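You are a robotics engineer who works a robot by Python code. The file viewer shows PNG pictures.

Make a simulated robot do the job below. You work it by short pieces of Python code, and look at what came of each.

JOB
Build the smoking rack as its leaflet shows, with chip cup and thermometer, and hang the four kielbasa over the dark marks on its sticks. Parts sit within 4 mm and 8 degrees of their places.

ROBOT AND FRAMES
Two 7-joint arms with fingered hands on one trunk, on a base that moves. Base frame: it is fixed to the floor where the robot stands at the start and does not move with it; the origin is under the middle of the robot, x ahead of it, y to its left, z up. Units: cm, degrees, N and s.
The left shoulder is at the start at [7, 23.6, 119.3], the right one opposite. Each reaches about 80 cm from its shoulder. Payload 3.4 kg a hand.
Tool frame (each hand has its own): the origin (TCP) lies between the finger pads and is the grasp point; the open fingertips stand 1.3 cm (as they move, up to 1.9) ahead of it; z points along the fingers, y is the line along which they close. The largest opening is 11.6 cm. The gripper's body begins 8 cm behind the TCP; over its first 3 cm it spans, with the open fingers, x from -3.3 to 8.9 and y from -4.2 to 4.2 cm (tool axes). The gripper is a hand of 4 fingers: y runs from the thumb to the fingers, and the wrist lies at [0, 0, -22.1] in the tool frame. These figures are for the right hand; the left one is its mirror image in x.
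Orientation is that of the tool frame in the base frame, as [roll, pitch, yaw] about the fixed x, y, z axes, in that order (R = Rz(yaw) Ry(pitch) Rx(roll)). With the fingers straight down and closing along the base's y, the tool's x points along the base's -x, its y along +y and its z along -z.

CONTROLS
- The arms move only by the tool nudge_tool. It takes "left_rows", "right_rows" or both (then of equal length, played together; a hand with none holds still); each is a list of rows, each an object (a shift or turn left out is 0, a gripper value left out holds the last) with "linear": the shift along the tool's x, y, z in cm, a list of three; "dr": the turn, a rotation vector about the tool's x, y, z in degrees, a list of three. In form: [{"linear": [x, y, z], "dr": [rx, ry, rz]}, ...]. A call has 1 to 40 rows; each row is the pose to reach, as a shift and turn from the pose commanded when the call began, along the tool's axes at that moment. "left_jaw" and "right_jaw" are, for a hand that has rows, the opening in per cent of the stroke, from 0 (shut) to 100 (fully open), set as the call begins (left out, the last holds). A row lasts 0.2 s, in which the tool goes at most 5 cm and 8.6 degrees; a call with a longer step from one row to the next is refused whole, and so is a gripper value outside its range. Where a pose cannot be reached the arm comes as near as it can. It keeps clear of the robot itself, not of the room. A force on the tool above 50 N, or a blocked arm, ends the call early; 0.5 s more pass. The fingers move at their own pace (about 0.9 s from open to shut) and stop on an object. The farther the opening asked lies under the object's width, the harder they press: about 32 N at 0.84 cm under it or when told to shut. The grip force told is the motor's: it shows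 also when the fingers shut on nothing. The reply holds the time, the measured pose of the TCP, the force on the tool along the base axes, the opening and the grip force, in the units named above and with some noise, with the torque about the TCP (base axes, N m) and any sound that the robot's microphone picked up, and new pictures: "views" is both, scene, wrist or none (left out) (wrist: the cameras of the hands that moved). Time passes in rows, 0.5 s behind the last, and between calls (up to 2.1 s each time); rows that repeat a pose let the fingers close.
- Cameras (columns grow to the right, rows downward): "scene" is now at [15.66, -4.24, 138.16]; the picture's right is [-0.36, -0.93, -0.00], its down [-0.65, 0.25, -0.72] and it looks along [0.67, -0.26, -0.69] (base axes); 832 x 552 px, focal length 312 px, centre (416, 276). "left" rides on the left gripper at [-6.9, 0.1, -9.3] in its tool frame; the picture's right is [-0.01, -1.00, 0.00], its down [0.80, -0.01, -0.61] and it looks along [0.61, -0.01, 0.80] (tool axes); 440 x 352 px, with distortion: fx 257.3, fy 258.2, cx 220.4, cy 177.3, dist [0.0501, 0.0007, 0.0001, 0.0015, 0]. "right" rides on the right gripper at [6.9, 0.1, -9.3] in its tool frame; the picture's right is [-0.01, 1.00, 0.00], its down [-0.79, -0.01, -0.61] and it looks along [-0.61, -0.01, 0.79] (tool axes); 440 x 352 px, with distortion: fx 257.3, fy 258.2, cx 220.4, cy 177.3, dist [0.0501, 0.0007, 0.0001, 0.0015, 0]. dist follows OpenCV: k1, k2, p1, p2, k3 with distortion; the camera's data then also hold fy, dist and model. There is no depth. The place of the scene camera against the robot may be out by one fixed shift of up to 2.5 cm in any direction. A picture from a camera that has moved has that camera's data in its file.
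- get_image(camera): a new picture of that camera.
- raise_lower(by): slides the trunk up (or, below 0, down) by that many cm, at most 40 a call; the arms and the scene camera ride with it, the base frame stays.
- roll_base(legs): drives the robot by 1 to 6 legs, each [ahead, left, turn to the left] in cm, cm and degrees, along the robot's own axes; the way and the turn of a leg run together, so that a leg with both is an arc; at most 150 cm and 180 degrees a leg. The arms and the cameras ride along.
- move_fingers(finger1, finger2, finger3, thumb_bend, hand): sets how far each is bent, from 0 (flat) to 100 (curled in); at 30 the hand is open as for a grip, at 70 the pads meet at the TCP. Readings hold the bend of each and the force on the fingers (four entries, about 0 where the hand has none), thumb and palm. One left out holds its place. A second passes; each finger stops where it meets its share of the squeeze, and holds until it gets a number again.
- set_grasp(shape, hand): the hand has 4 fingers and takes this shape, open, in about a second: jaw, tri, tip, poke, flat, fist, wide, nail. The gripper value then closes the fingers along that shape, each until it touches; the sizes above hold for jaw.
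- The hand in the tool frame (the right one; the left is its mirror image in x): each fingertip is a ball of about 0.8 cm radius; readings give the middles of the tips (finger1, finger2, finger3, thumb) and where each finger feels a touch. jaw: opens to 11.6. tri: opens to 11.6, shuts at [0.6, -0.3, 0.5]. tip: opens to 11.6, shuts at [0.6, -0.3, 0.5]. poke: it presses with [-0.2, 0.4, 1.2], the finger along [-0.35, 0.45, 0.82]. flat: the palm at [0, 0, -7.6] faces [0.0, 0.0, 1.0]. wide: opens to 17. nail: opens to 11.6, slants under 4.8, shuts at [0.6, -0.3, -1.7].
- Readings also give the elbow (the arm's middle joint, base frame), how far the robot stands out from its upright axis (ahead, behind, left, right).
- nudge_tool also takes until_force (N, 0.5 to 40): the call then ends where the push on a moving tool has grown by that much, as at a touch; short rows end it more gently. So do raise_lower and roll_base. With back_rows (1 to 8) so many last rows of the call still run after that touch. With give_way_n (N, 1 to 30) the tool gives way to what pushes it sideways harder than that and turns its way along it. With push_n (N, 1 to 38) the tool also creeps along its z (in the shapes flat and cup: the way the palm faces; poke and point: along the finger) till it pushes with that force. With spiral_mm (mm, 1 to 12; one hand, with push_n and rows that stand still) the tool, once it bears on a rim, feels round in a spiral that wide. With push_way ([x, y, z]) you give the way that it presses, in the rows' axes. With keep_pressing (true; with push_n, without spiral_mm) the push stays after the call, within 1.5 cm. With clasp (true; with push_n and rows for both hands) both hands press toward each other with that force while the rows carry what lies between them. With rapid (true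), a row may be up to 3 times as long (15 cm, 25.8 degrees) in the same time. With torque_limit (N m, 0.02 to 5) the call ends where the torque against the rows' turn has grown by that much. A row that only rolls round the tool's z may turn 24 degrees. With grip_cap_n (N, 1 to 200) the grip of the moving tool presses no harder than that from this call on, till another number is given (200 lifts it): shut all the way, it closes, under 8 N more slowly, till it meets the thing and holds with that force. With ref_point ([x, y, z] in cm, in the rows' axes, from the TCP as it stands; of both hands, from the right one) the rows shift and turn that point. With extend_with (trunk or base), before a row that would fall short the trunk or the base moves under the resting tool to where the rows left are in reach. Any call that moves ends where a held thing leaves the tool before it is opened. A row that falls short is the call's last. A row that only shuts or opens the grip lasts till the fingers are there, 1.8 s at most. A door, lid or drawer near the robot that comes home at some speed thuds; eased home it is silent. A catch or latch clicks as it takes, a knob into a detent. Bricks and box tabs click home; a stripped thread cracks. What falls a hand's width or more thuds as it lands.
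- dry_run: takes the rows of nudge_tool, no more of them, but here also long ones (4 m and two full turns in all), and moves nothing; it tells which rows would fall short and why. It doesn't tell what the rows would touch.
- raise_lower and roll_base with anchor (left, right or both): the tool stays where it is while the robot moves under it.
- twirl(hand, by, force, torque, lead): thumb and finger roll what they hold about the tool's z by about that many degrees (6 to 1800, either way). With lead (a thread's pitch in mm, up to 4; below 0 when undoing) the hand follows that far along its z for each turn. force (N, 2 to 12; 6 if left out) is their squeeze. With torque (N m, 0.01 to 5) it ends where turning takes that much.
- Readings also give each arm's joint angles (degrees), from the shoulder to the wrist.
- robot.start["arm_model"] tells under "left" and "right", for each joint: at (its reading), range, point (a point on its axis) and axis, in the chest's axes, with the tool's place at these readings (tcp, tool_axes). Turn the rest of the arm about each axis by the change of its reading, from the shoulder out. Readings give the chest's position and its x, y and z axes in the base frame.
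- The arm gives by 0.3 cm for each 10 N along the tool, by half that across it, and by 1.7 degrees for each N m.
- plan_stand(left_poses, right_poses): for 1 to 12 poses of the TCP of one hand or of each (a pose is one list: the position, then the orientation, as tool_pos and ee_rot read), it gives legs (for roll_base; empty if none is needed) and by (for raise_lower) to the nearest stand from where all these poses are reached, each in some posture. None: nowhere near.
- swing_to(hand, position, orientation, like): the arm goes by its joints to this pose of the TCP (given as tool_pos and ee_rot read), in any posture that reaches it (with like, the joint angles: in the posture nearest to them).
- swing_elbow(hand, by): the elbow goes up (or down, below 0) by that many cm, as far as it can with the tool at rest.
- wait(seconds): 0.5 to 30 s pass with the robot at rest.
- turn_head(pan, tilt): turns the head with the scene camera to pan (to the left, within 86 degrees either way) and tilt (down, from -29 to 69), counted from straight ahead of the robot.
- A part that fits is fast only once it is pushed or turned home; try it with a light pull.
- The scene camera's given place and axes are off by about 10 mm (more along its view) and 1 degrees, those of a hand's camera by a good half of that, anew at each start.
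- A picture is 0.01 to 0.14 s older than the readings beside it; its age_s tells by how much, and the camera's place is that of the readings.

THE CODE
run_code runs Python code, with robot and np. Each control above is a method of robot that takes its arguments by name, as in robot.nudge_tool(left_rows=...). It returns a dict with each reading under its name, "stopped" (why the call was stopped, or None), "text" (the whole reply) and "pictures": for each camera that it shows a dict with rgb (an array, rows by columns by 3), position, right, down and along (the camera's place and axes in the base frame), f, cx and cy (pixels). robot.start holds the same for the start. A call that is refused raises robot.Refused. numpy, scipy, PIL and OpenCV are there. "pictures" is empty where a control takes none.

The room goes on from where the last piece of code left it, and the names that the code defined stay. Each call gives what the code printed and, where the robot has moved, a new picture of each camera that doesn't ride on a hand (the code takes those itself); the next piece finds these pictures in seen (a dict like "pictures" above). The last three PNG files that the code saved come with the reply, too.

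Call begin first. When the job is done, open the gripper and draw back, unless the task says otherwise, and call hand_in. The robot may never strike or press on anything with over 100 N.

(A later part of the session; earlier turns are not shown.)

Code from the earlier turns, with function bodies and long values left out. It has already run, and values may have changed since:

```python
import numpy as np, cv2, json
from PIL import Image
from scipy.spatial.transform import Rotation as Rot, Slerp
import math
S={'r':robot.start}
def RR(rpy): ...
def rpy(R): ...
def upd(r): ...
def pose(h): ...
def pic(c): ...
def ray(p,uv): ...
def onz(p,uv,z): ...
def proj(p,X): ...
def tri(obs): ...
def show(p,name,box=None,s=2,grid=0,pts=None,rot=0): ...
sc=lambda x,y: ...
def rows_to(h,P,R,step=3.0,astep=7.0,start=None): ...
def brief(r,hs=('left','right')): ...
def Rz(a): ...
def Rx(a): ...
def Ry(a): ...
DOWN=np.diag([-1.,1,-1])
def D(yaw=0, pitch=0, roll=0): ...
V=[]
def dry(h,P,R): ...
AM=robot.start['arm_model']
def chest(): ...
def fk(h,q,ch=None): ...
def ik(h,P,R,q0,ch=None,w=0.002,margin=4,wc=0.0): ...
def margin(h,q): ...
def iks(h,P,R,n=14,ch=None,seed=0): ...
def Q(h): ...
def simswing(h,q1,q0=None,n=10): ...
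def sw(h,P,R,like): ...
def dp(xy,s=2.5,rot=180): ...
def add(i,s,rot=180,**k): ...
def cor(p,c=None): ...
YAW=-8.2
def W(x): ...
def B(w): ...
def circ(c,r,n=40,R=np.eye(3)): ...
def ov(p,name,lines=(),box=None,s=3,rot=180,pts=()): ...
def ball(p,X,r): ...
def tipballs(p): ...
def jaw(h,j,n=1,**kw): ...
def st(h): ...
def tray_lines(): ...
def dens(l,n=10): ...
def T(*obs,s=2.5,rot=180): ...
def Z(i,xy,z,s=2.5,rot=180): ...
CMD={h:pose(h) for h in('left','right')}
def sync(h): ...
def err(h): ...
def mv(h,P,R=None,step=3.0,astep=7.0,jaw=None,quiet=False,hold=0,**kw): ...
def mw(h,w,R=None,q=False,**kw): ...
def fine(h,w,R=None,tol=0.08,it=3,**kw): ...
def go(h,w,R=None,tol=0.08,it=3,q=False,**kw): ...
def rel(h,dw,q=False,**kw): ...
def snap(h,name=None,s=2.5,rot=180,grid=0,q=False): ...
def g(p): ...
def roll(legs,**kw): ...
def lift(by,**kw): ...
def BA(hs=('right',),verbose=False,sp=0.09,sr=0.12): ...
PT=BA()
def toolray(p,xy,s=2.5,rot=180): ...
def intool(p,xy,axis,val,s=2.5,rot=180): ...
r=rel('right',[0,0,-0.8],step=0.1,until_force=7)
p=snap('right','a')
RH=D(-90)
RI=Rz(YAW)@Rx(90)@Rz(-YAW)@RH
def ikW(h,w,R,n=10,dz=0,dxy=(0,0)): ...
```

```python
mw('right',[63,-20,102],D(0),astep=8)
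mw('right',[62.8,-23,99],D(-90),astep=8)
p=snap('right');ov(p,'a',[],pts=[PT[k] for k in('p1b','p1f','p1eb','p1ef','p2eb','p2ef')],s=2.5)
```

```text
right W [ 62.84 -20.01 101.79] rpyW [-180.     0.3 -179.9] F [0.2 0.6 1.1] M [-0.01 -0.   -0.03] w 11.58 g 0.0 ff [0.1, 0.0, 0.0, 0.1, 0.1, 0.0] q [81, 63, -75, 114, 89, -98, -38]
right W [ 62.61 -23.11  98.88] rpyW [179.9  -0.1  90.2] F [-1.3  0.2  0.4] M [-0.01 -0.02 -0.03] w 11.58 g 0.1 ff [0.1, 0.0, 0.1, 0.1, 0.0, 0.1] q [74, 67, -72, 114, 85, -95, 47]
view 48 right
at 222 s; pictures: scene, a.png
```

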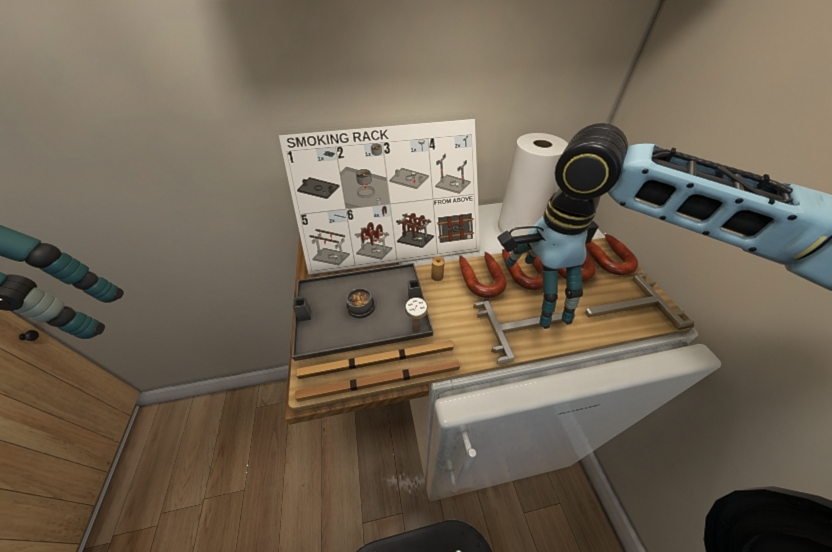

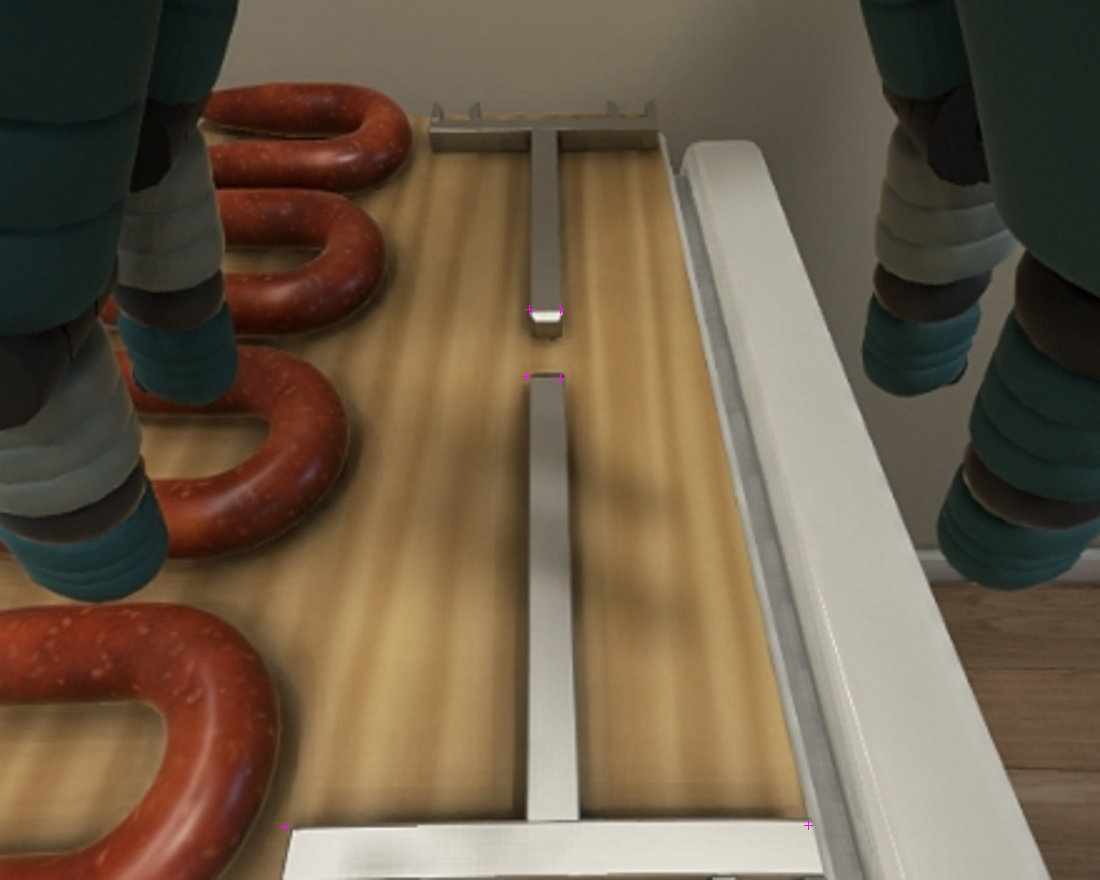

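```python
for xy in [(527,820),(579,820),(530,377),(565,377),(293,829),(809,820)]: print(Z(48,xy,88.3))
T((48,(527,820)),(0,(771,656)),(1,(400,692)))
T((48,(579,820)),(0,(777,682)),(1,(394,727)))
jaw('right',32,4)
r=go('right',[62.7,-23.0,91.5],D(-90),step=1.5,until_force=3,it=1)
p=snap('right');ov(p,'a',[dens([p['tp']+p['tR']@[x,0,3.2] for x in(-11,4)])],s=2.5)
```

```text
[ 63.2  -18.74  88.3 ]
[ 61.89 -18.73  88.3 ]
[ 63.27 -33.75  88.3 ]
[ 61.88 -33.73  88.3 ]
[ 69.02 -18.66  88.3 ]
[ 56.14 -18.73  88.3 ]
W [ 63.38 -18.83  87.99] [0.18, 0.11, 0.13]
W [ 62.08 -18.79  88.2 ] [0.2, 0.18, 0.14]
right W [ 62.85 -23.07  91.45] rpyW [179.9  -0.1  90.2] F [0.  0.4 0.2] M [ 0.02 -0.01  0.01] w 3.71 g 0.1 ff [0.0, 0.0, 0.1, 0.0, 0.0, 0.1] q [67, 66, -78, 112, 78, -84, 46]
view 49 right
at 229 s; pictures: scene, a.png
```

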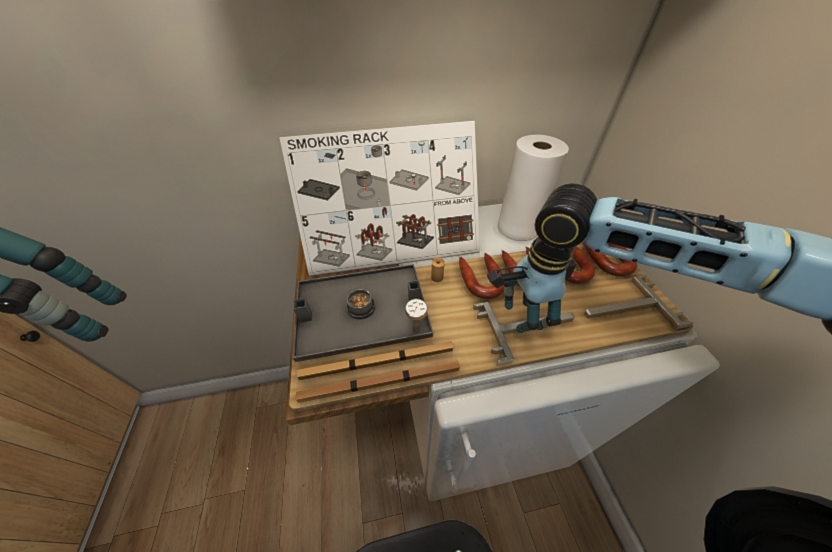

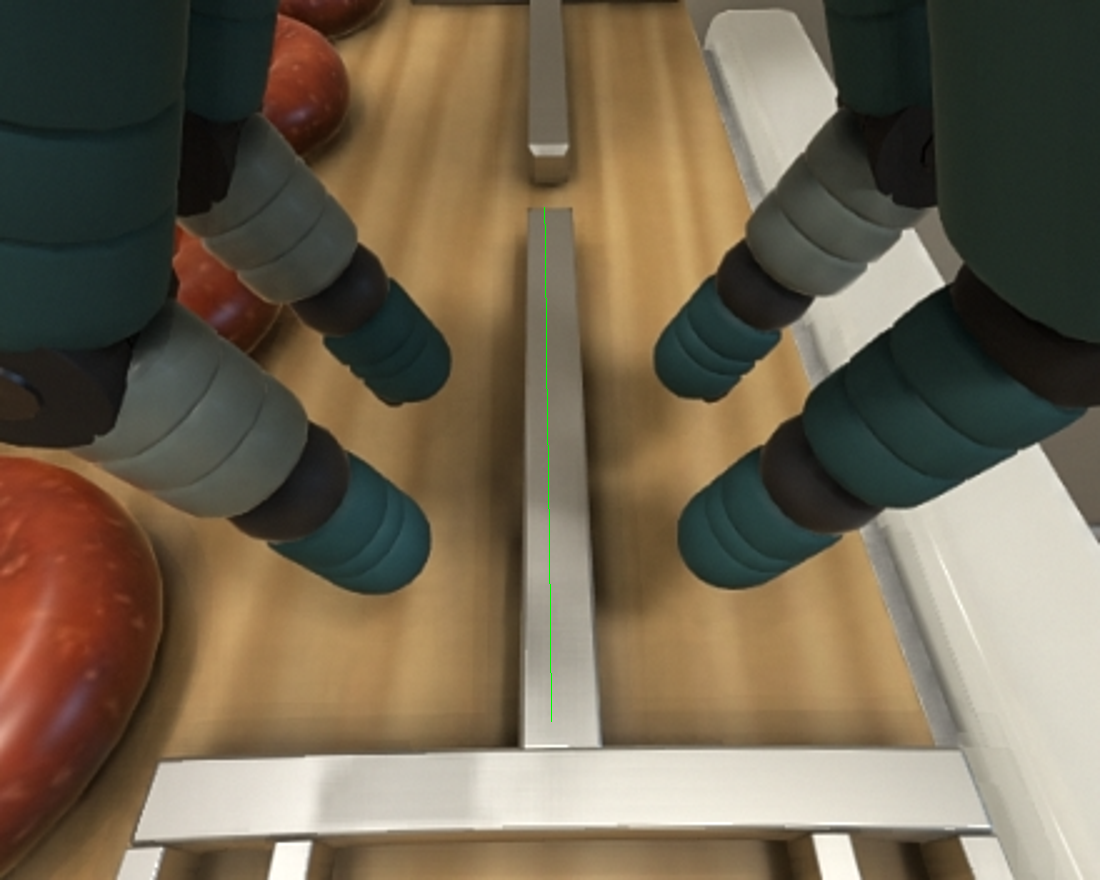

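```python
rel('right',[-0.17,0,-2.4],step=0.8,until_force=3)
r=rel('right',[0,0,-1.4],step=0.1,until_force=3)
print(S['r'].get('right_touch'))
rel('right',[0,0,0.12])
jaw('right',0,1,grip_cap_n=25);upd(robot.wait(seconds=1));st('right');print(S['r']['right_fingertips'],S['r'].get('right_touch'))
p=snap('right','a')
```

```text
right W [ 62.63 -22.81  89.08] rpyW [179.9  -0.1  90.2] F [-0.2 -0.3  0. ] M [ 0.02 -0.01 -0.02] w 3.71 g 0.0 ff [0.0, 0.0, 0.0, 0.0, 0.0, 0.0] q [64, 65, -80, 110, 75, -82, 46]
RESYNC stopped in row 15 (right hand): the force on the tool changed by as much as was asked; the commanded pose now lies on the row's line, as far along as the tool got [-0.13  0.05  0.02  0.1  -0.1   0.2 ]
right W [ 62.61 -22.89  87.94] rpyW [179.9  -0.1  90.2] F [-0.2 -0.4  1. ] M [0.02 0.01 0.01] w 3.71 g 0.0 ff [0.5, 0.1, 1.1, 0.0, 0.0, 0.0] q [63, 65, -80, 110, 74, -80, 46]
[[1.84, 2.92, 1.44], None, [-1.86, -2.95, 1.36], None]
right W [ 62.62 -22.88  88.17] rpyW [179.9  -0.1  90.2] F [ 0.4 -0.  -0.3] M [-0.    0.02  0.01] w 3.67 g 0.0 ff [0.0, 0.1, 0.1, 0.0, 0.0, 0.0] q [64, 65, -80, 110, 75, -80, 46]
right W [ 62.6  -22.88  88.15] rpyW [179.8  -0.1  90.2] F [-0.4 -0.4  0.7] M [-0.01 -0.02  0.03] w 0.93 g 25.3 ff [24.9, 22.5, 22.3, 0.1, 25.2, 0.0] q [64, 65, -80, 110, 74, -80, 46]
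[[1.88, 1.23, 0.53], [-1.86, 1.18, 0.44], [-1.94, -1.22, 0.37], [1.92, -1.06, 0.35]] [[1.9, 0.65, 0.56], [-1.93, 0.56, 0.44], [-1.93, -0.71, 0.36], [1.9, -0.66, 0.43]]
view 50 right
at 239 s; pictures: scene, a.png
```

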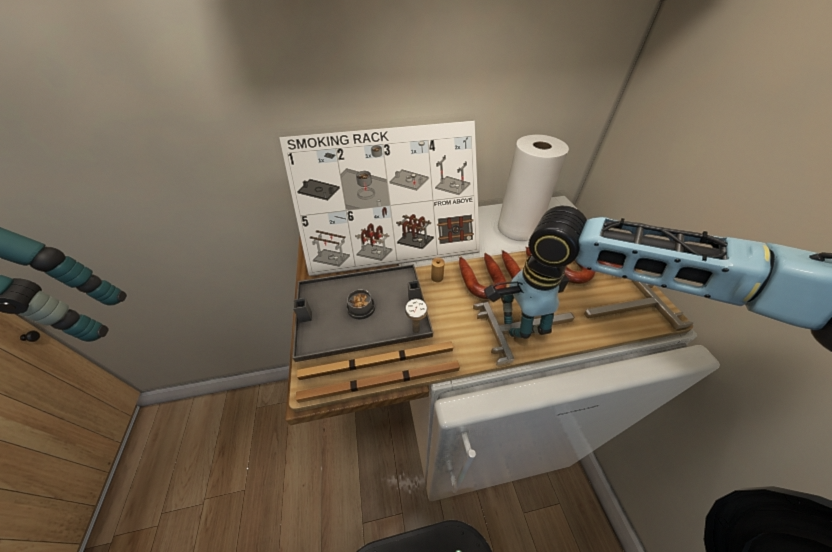

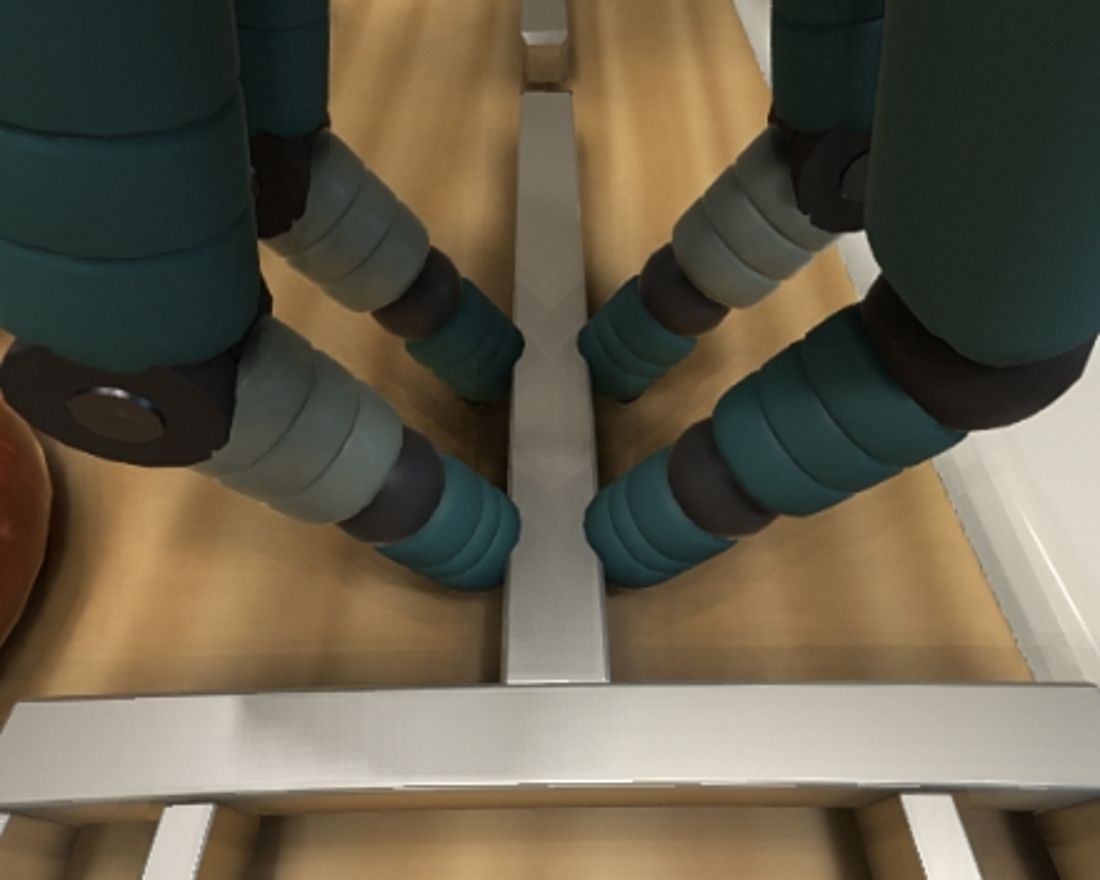

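```python
rel('right',[0,0,2],step=0.5)
rel('right',[0,0,14],step=2.5)
r=upd(robot.wait(seconds=1.5));st('right');print(S['r']['right_fingertips'],S['r'].get('right_touch'))
p=snap('right','a')
```

```text
right W [ 62.68 -23.11  90.27] rpyW [179.9  -0.1  90.2] F [-0.4  0.1 -2.4] M [ 0.02  0.   -0.02] w 0.94 g 24.9 ff [24.5, 23.3, 23.2, 0.0, 24.6, 0.1] q [65, 66, -78, 112, 76, -83, 46]
right W [ 62.3  -22.9  104.36] rpyW [179.9  -0.1  90.2] F [ 0.4  1.1 -1.3] M [ 0.02 -0.03  0.02] w 0.94 g 25.4 ff [24.3, 23.5, 23.1, 0.0, 24.5, 0.0] q [77, 66, -67, 114, 90, -102, 48]
right W [ 62.28 -22.9  104.35] rpyW [179.9  -0.1  90.2] F [ 0.7  0.6 -1.9] M [ 0.   -0.03  0.01] w 0.92 g 25.1 ff [24.0, 24.0, 24.1, 0.1, 23.8, 0.0] q [77, 66, -67, 114, 90, -102, 48]
[[1.88, 1.23, 0.53], [-1.86, 1.18, 0.44], [-1.97, -1.07, 0.41], [1.92, -1.06, 0.35]] [[1.94, 0.6, 0.45], [-1.86, 0.69, 0.29], [-1.94, -0.67, 0.51], [1.91, -0.73, 0.41]]
view 51 right
at 244 s; pictures: scene, a.png
```

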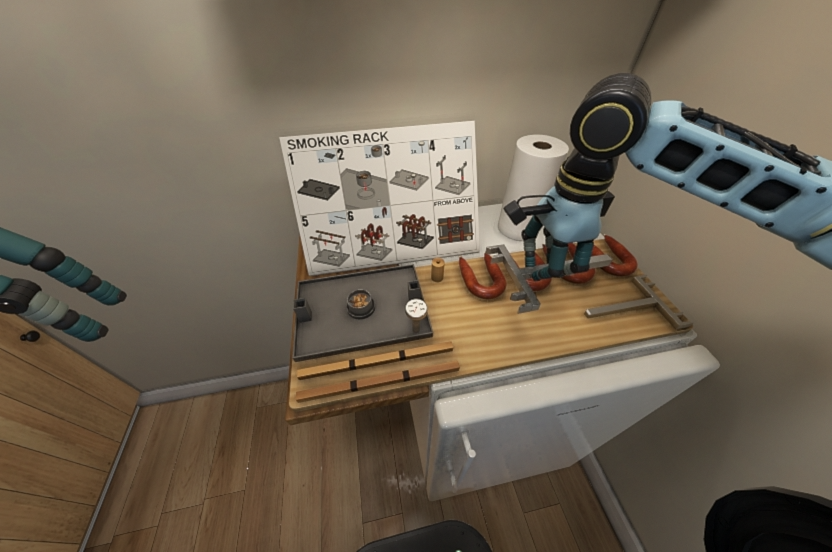

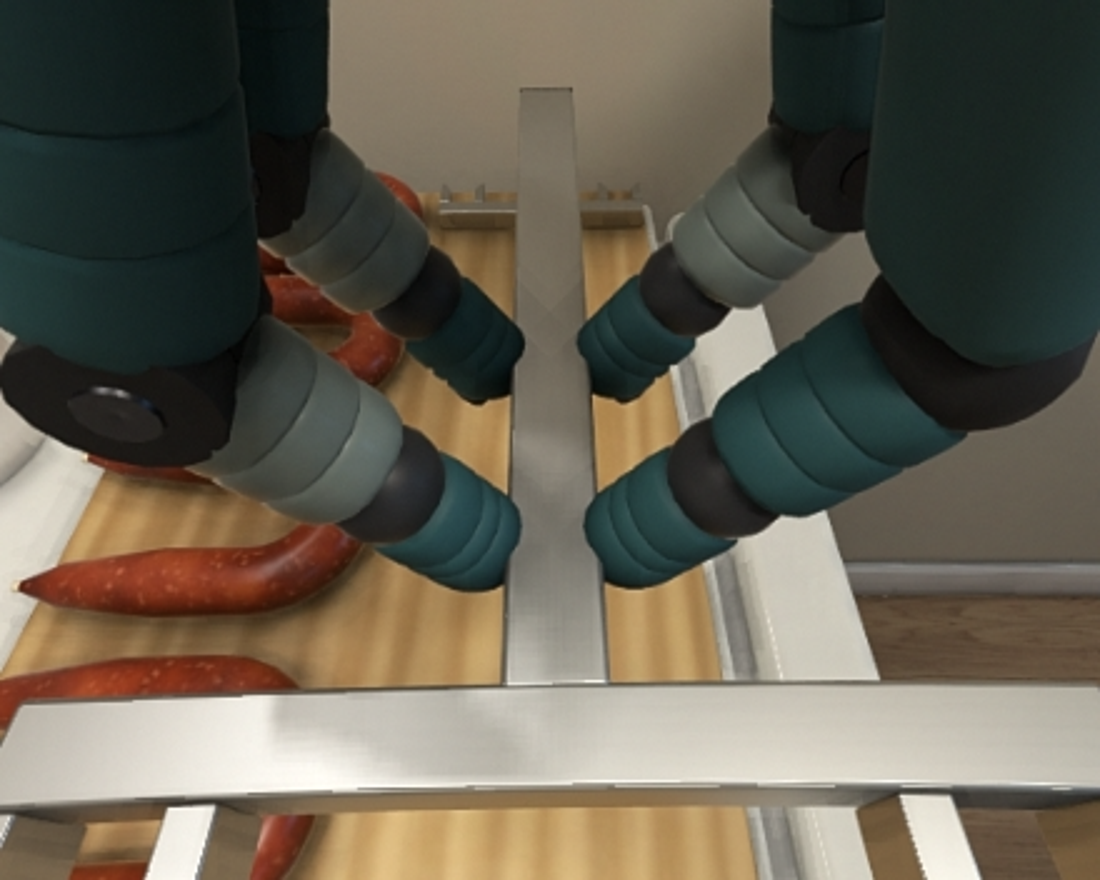

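```python
def dryp(h,wps,step=4,astep=8):
    p0,R0=CMD[h];rows=[];cur=CMD[h]
    for w,R in wps:
        P=B(w);n=max(1,int(math.ceil(max(np.linalg.norm(P-cur[0])/step,np.degrees(Rot.from_matrix(cur[1].T@R).magnitude())/astep))))
        sl=Slerp([0,1],Rot.from_matrix([cur[1],R]))
        for i in range(1,n+1):
            Pi=cur[0]+(P-cur[0])*i/n;Ri=sl(i/n).as_matrix()
            rows.append({'linear':(R0.T@(Pi-p0)).tolist(),'dr':Rot.from_matrix(R0.T@Ri).as_rotvec(degrees=True).tolist()})
        cur=(P,R)
    r=robot.dry_run(**{h+'_rows':rows});print(len(rows),r['text'].split('\n')[0]);return r
r=dryp('right',[([62,-15,110],RH),([64,0,110],RI),([73.6,17.5,108],RI),([73.6,17.5,98.8],RI)])
print(r)
```

```text
24 every row is in reach
{'stopped': None, 'text': 'every row is in reach\nright fingertips at the last pose, as now bent (base frame): [[76.8, 7.0, 100.9], [76.8, 6.9, 97.1], [74.5, 7.2, 97.1], [74.5, 7.2, 100.9]]', 'every row is in reach': '', 'right fingertips at the last pose, as now bent (base frame)': [[76.8, 7.0, 100.9], [76.8, 6.9, 97.1], [74.5, 7.2, 97.1], [74.5, 7.2, 100.9]], 'pictures': {}}
at 244 s; pictures: scene
```

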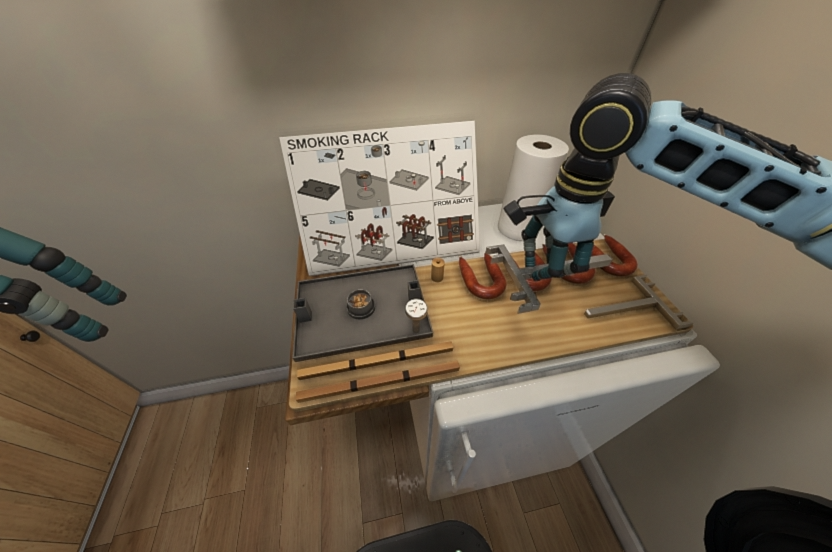

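```python
mw('right',[62,-15,110],RH)
mw('right',[64,3,110],RI,astep=5);print('elbow',W(S['r']['right_elbow']))
p=snap('right','a')
```

```text
right W [ 61.88 -14.99 110.29] rpyW [180.    0.   89.7] F [ 1.2 -0.1 -1.3] M [-0.01  0.01  0.01] w 0.89 g 24.7 ff [22.9, 24.0, 24.4, 0.0, 22.6, 0.0] q [84, 52, -64, 112, 95, -111, 62]
right W [ 64.09   2.84 110.29] rpyW [104.8 -89.8 164.8] F [-0.4 -0.3 -0.7] M [-0.02  0.01 -0.02] w 0.93 g 24.8 ff [23.1, 25.3, 25.6, 0.0, 22.8, 0.1] q [37, 49, -45, 108, 141, -47, 12]
elbow [ 40.01 -38.12 106.93]
view 52 right
at 250 s; pictures: scene, a.png
```

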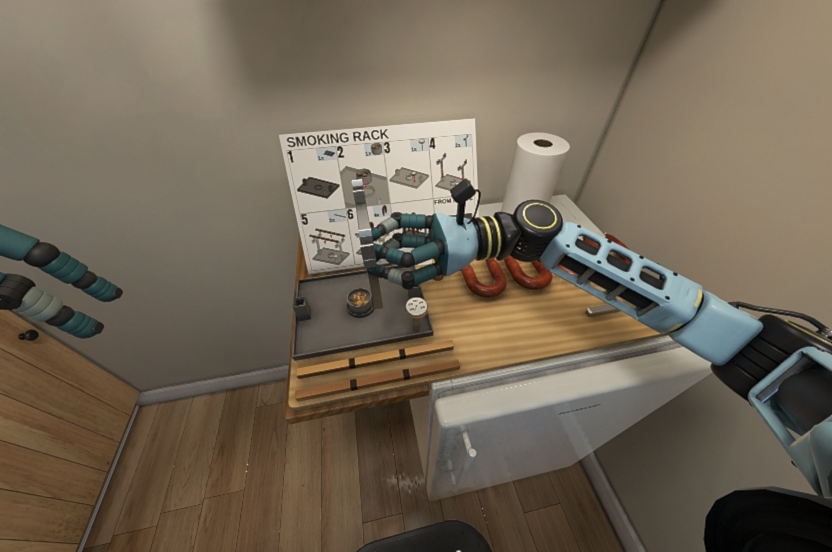

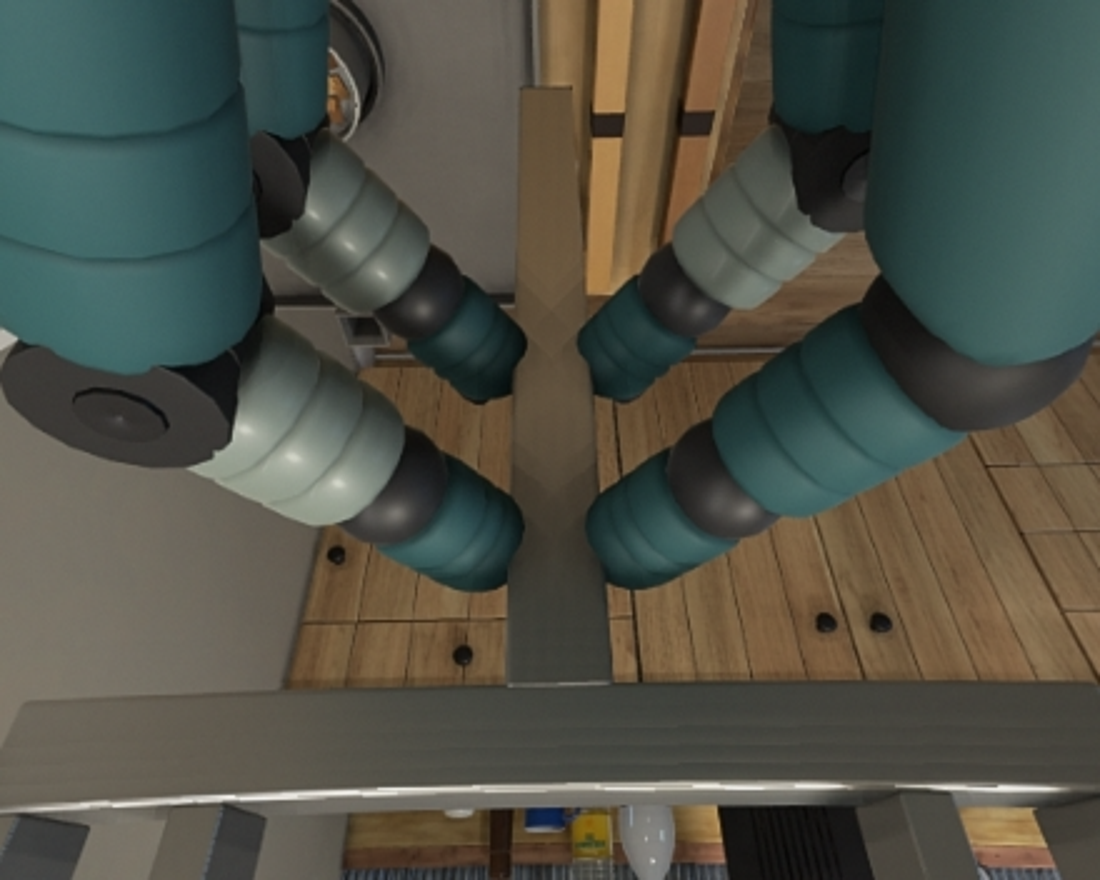

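```python
print(intool(V[52],(521,88),2,0.06),intool(V[52],(572,88),2,0.06),intool(V[52],(509,683),2,0.06),intool(V[52],(611,683),2,0.06))
print(Q('left'))
RL=Rz(YAW)@Ry(-30)@Rz(180)@DOWN
print(Rz(-YAW)@RL)
o=ikW('left',[57,19,97],RL)
dryp('left',[([50,33,114],D(-90)),([50,30,110],D(-179)),([57,19,97],RL)])
dryp('left',[([50,33,114],D(90)),([50,30,110],D(179)),([57,19,97],RL)]);
```

```text
[-11.5    0.54   0.06] [-11.48  -0.84   0.06] [4.08 0.5  0.06] [ 4.1  -0.77  0.06]
[119.9  72.  -84.7 120.  -63.6 113.6 -36. ]
[[ 0.87 -0.    0.5 ]
 [-0.   -1.    0.  ]
 [ 0.5  -0.   -0.87]]
29 left hand would fall short: row 20, 21, 22, 23, 24, 25, 26, 27, 28, 29 (row 20: joint 6, 7 at its end (1 is at the shoulder); short by 0.2 cm and 4.0 degrees; the last pose is in reach with the trunk moved by 5.0 cm; with extend_with the robot looks for a place from which the rows are in reach)
29 left hand would fall short: row 26, 27, 28, 29 (row 26: joint 4 at its end (1 is at the shoulder); short by 0.6 cm and 1.0 degrees; the last pose is in reach with the trunk moved by 5.0 cm; with extend_with the robot looks for a place from which the rows are in reach)
at 250 s; pictures: scene
```

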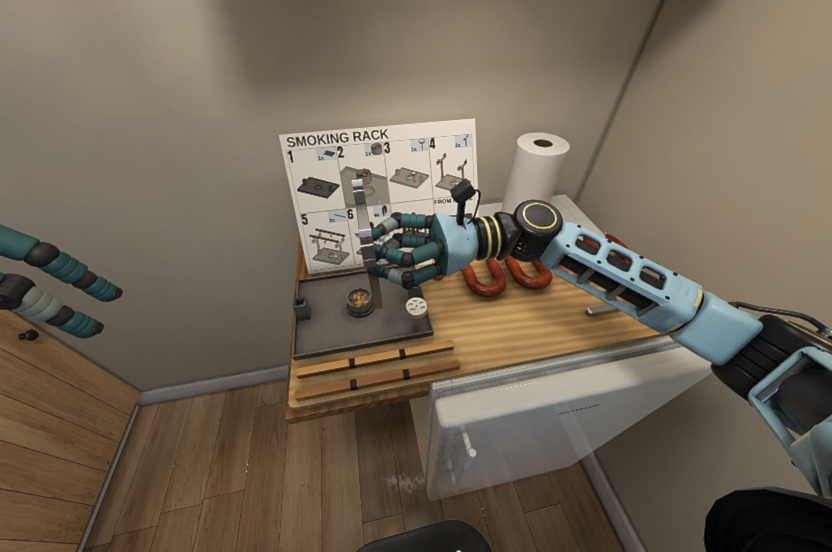

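```python
RL=Rz(YAW)@Ry(-12)@Rz(180)@DOWN
r=dryp('left',[([52,36,112],D(90)),([54,34,108],D(179)),([59.5,20,98],RL)])
if 'every' in r['text']:
    mw('left',[52,36,112],D(90),astep=8)
    mw('left',[54,34,108],D(179),astep=8)
    mw('right',[73.65,17.55,107],RI);print('elbow',W(S['r']['right_elbow']))
    p=snap('right');ov(p,'a',[dens(l) for l in tray_lines()],s=2.5)
```

```text
29 every row is in reach
left W [ 51.99  35.86 112.14] rpyW [179.8  -0.3 -90.2] F [ 0.5 -0.2  0. ] M [-0.01  0.04  0.03] w 11.58 g 0.1 ff [0.1, 0.0, 0.0, 0.0, 0.1, 0.0] q [114, 84, -87, 129, -71, 108, 47]
left W [ 54.01  33.86 108.1 ] rpyW [179.9   0.1  -1.1] F [-0.  -0.4  0.1] M [-0.03 -0.02  0.01] w 11.58 g 0.0 ff [0.0, 0.0, 0.0, 0.0, 0.1, 0.1] q [105, 80, -88, 129, -77, 102, 139]
right W [ 73.87  17.45 107.01] rpyW [114.5 -89.7 155.1] F [ 0.2 -0.6 -1.4] M [-0.03 -0.01  0.01] w 0.93 g 25.4 ff [22.2, 26.8, 26.3, 0.1, 22.9, 0.1] q [53, 14, -54, 67, 132, -49, 7]
elbow [ 48.74 -22.91 106.13]
view 53 right
at 260 s; pictures: scene, a.png
```

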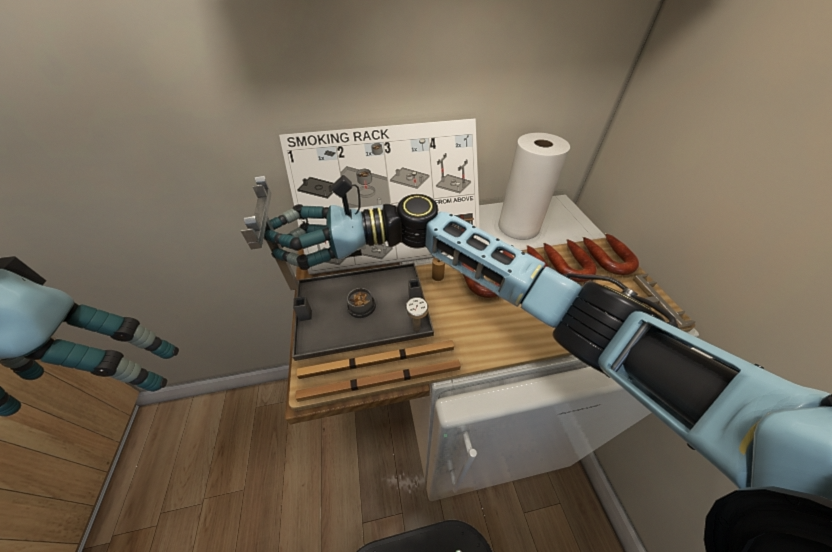

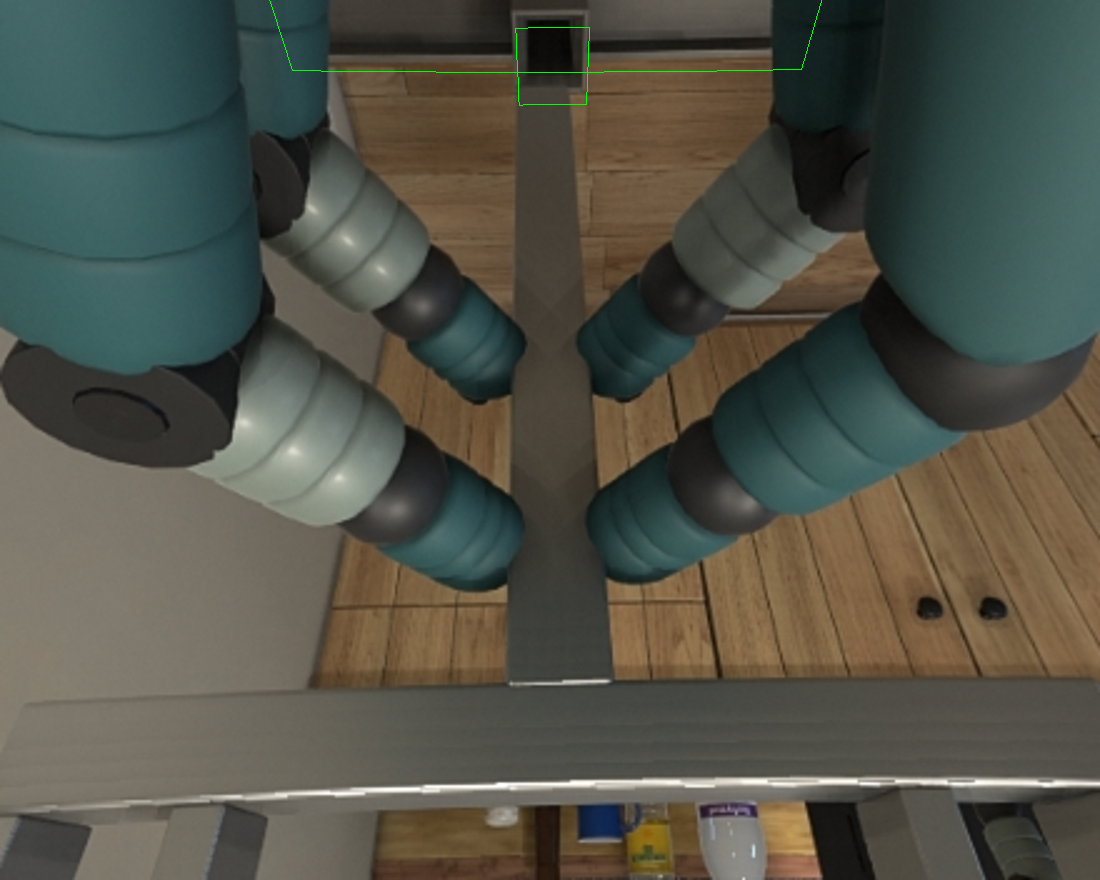

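```python
mw('left',[59.5,20,98],RL,step=2.5)
p=snap('left');ov(p,'a',[dens(l) for l in tray_lines()],s=2.5)
show(V[53],'b',(180,290,260,352),10,rot=180)
```

```text
left W [59.68 19.9  98.19] rpyW [-179.9  -11.9    0. ] F [-0.   0.1  0.4] M [-0.    0.02  0.  ] w 11.58 g 0.1 ff [0.0, 0.1, 0.0, 0.0, 0.0, 0.1] q [92, 53, -95, 129, -103, 84, 166]
view 54 left
at 263 s; pictures: scene, a.png, b.png
```

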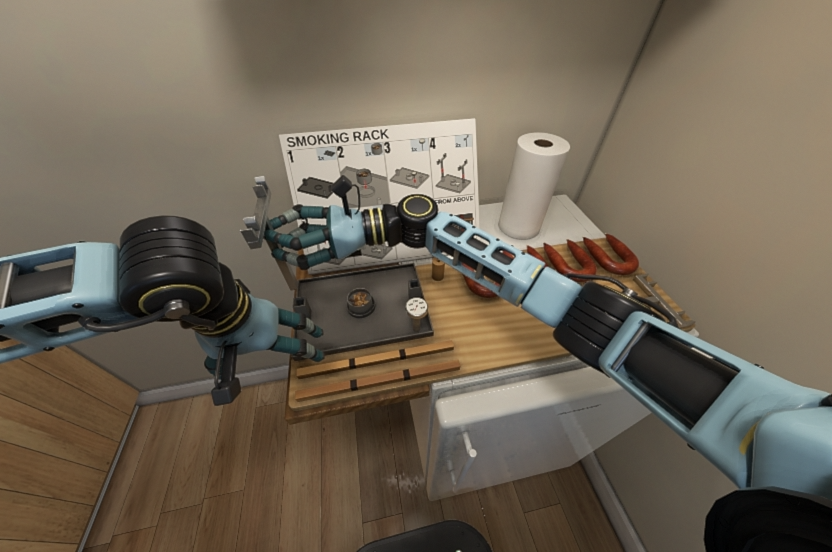

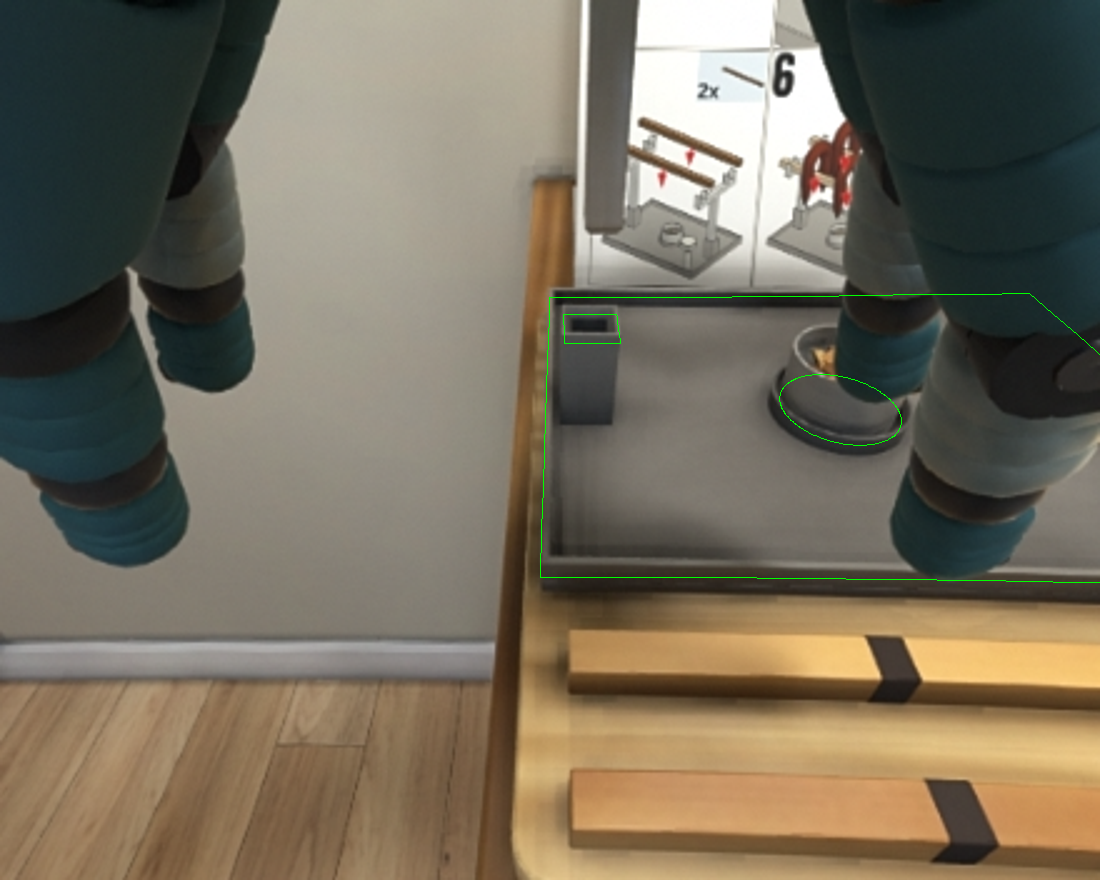

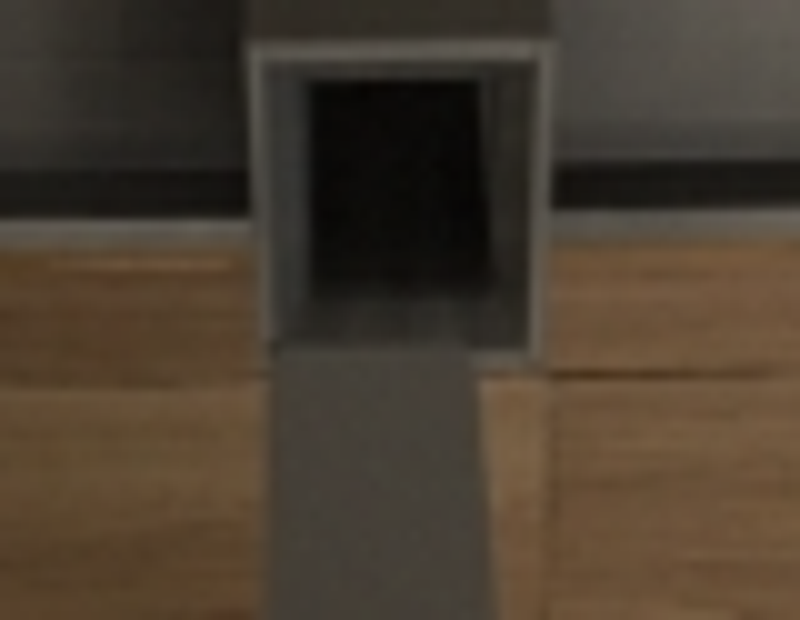

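```python
def RW(ax,a): 
    v=np.zeros(3);v['uvz'.index(ax)]=a;return Rot.from_rotvec(B(v),degrees=True).as_matrix()
def adj(h,dw,dR=np.eye(3),q=False,**kw):
    r=mv(h,CMD[h][0]+B(dw),dR@CMD[h][1],**kw)
    if not q: st(h)
    return r
adj('right',[-0.15,0.3,-2.7],RW('u',0.7),step=0.7,until_force=3)
pl=snap('left');pr=snap('right')
def crop(p,box,s,rot=180):
    im=Image.fromarray(p['rgb'])
    if rot: im=im.rotate(180)
    im=im.crop(box);return im.resize((int(im.width*s),int(im.height*s)),Image.BICUBIC)
def side(ims,name='a'):
    im=Image.new('RGB',(sum(i.width for i in ims),max(i.height for i in ims)));x=0
    for i in ims: im.paste(i,(x,0));x+=i.width
    im.save(name+'.png')
def gam(im,g=0.7): return Image.fromarray((255*(np.array(im)/255.)**g).astype(np.uint8))
side([crop(pl,(206,60,266,180),8),gam(crop(pr,(190,0,250,120),8))])
```

```text
right W [ 73.62  17.62 104.4 ] rpyW [  22.6  -89.3 -112.9] F [-0.2 -0.1 -1.2] M [-0.02 -0.03  0.01] w 0.93 g 25.1 ff [22.7, 26.1, 26.4, 0.0, 22.3, 0.1] q [50, 12, -53, 64, 132, -51, 2]
view 55 left
view 56 right
at 265 s; pictures: scene, a.png
```

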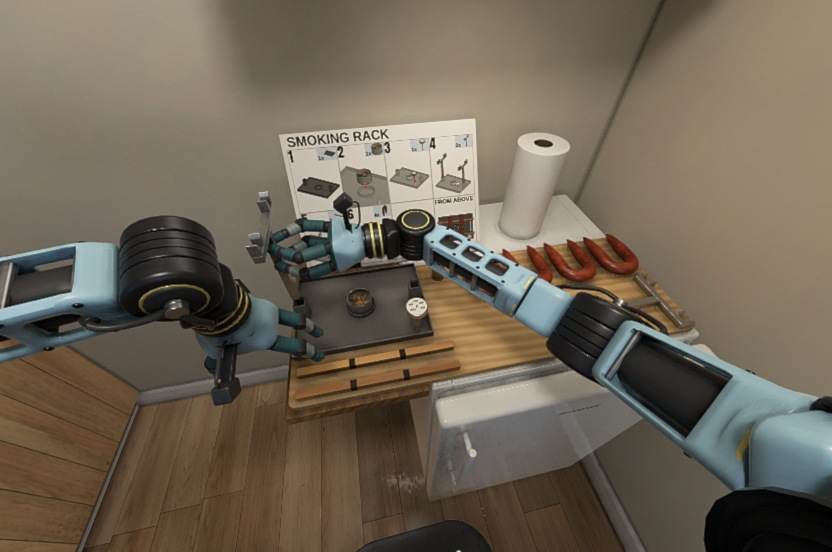

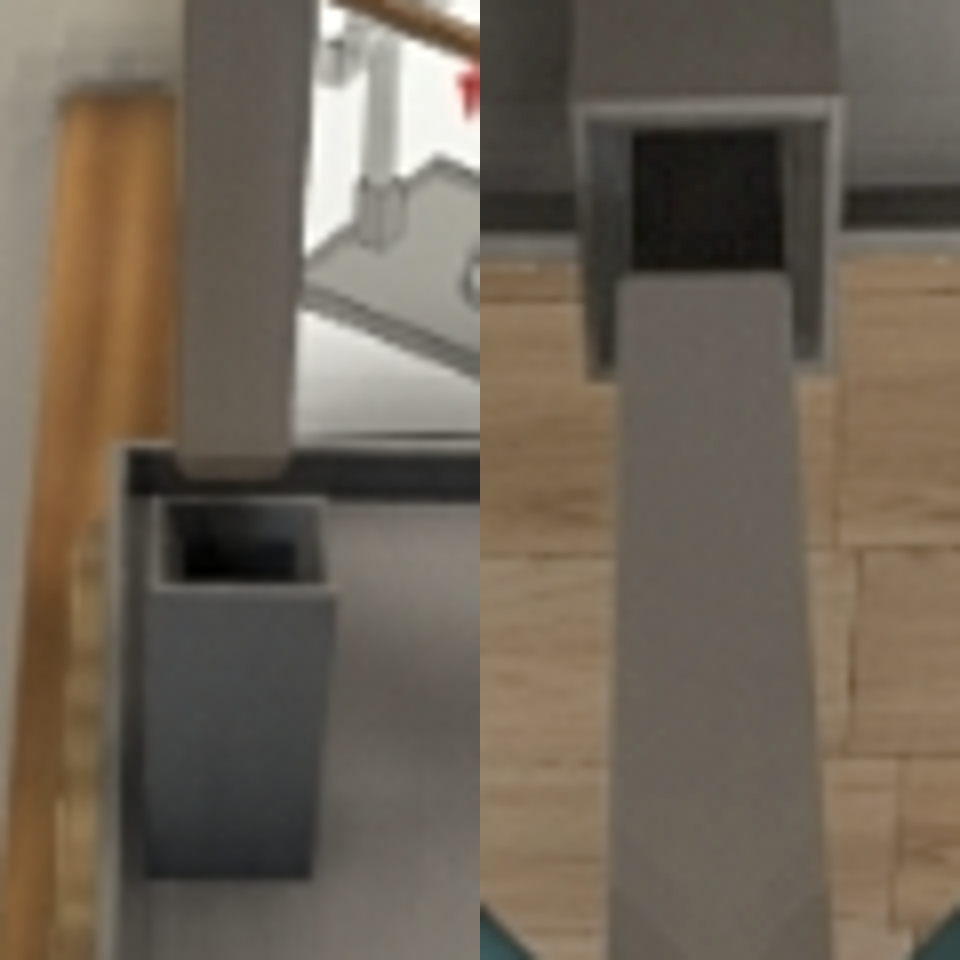

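```python
adj('right',[0,-0.08,0],q=True)
r=adj('right',[0,0,-2.6],step=0.2,until_force=5)
pl=snap('left');pr=snap('right');st('right');print('elbow',W(S['r']['right_elbow']))
side([crop(pl,(206,60,266,180),8),gam(crop(pr,(190,0,250,120),8))])
```

```text
right W [ 73.55  17.65 102.13] rpyW [  18.7  -89.2 -108.9] F [-0.6 -0.8 -2.2] M [-0.07 -0.01  0.01] w 0.94 g 25.0 ff [22.4, 26.5, 26.9, 0.0, 22.2, 0.0] q [48, 10, -52, 60, 132, -53, -2]
view 57 left
view 58 right
right W [ 73.56  17.65 102.11] rpyW [  18.1  -89.3 -108.6] F [ 0.1 -0.9 -1.5] M [-0.05  0.03  0.  ] w 0.94 g 25.0 ff [22.5, 26.4, 26.9, 0.1, 22.1, 0.1] q [48, 10, -52, 60, 132, -53, -2]
elbow [ 48.01 -21.41 104.21]
at 270 s; pictures: scene, a.png
```

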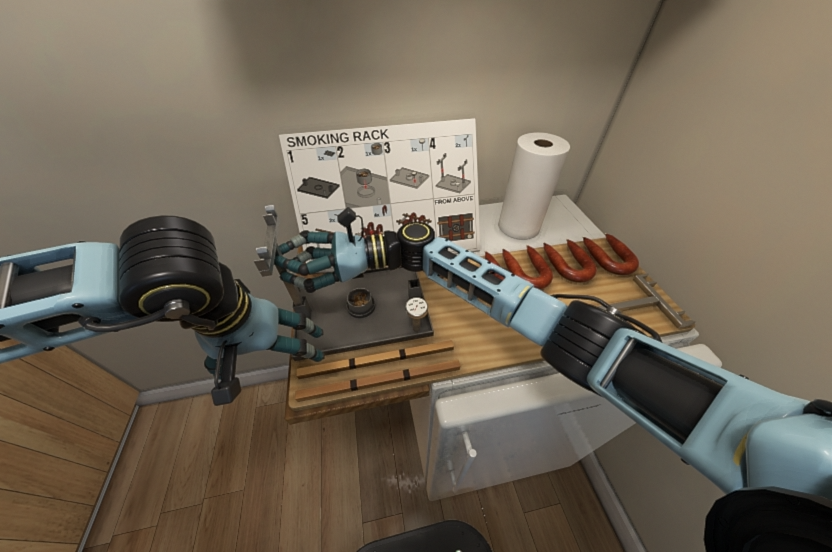

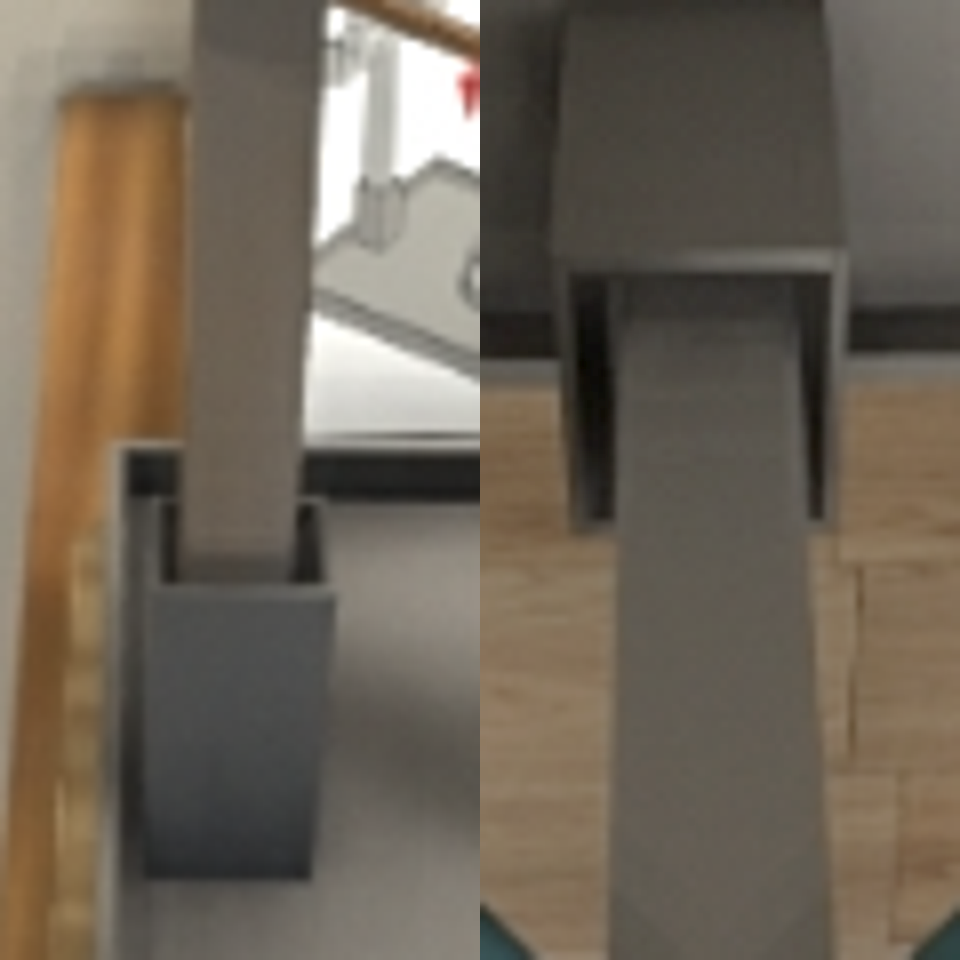

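```python
r=adj('right',[0,0,-3.8],step=0.2,until_force=8)
pl=snap('left');pr=snap('right');st('right');print('elbow',W(S['r']['right_elbow']))
side([crop(pl,(206,60,266,180),8),gam(crop(pr,(190,0,250,120),8))]);show(pl,'b',s=2,rot=180)
```

```text
RESYNC stopped in row 19 (right hand): the force on the tool changed by as much as was asked; the commanded pose now lies on the row's line, as far along as the tool got [ 0.34 -0.17  0.75  0.07 -0.22 -0.4 ]
right W [73.84 17.6  98.65] rpyW [  15.7  -89.2 -106.1] F [-0.1 -0.4  2.1] M [-0.03  0.06 -0.01] w 0.96 g 24.7 ff [22.9, 25.9, 26.6, 0.0, 22.2, 0.0] q [47, 7, -53, 53, 135, -55, -9]
view 59 left
view 60 right
right W [73.81 17.59 98.65] rpyW [  18.6  -89.2 -109.1] F [ 0.3 -0.1  0.9] M [-0.03 -0.    0.01] w 0.96 g 24.9 ff [22.7, 26.1, 26.0, 0.0, 22.5, 0.1] q [47, 7, -53, 53, 135, -55, -9]
elbow [ 47.58 -20.09 104.06]
at 275 s; pictures: scene, a.png, b.png
```

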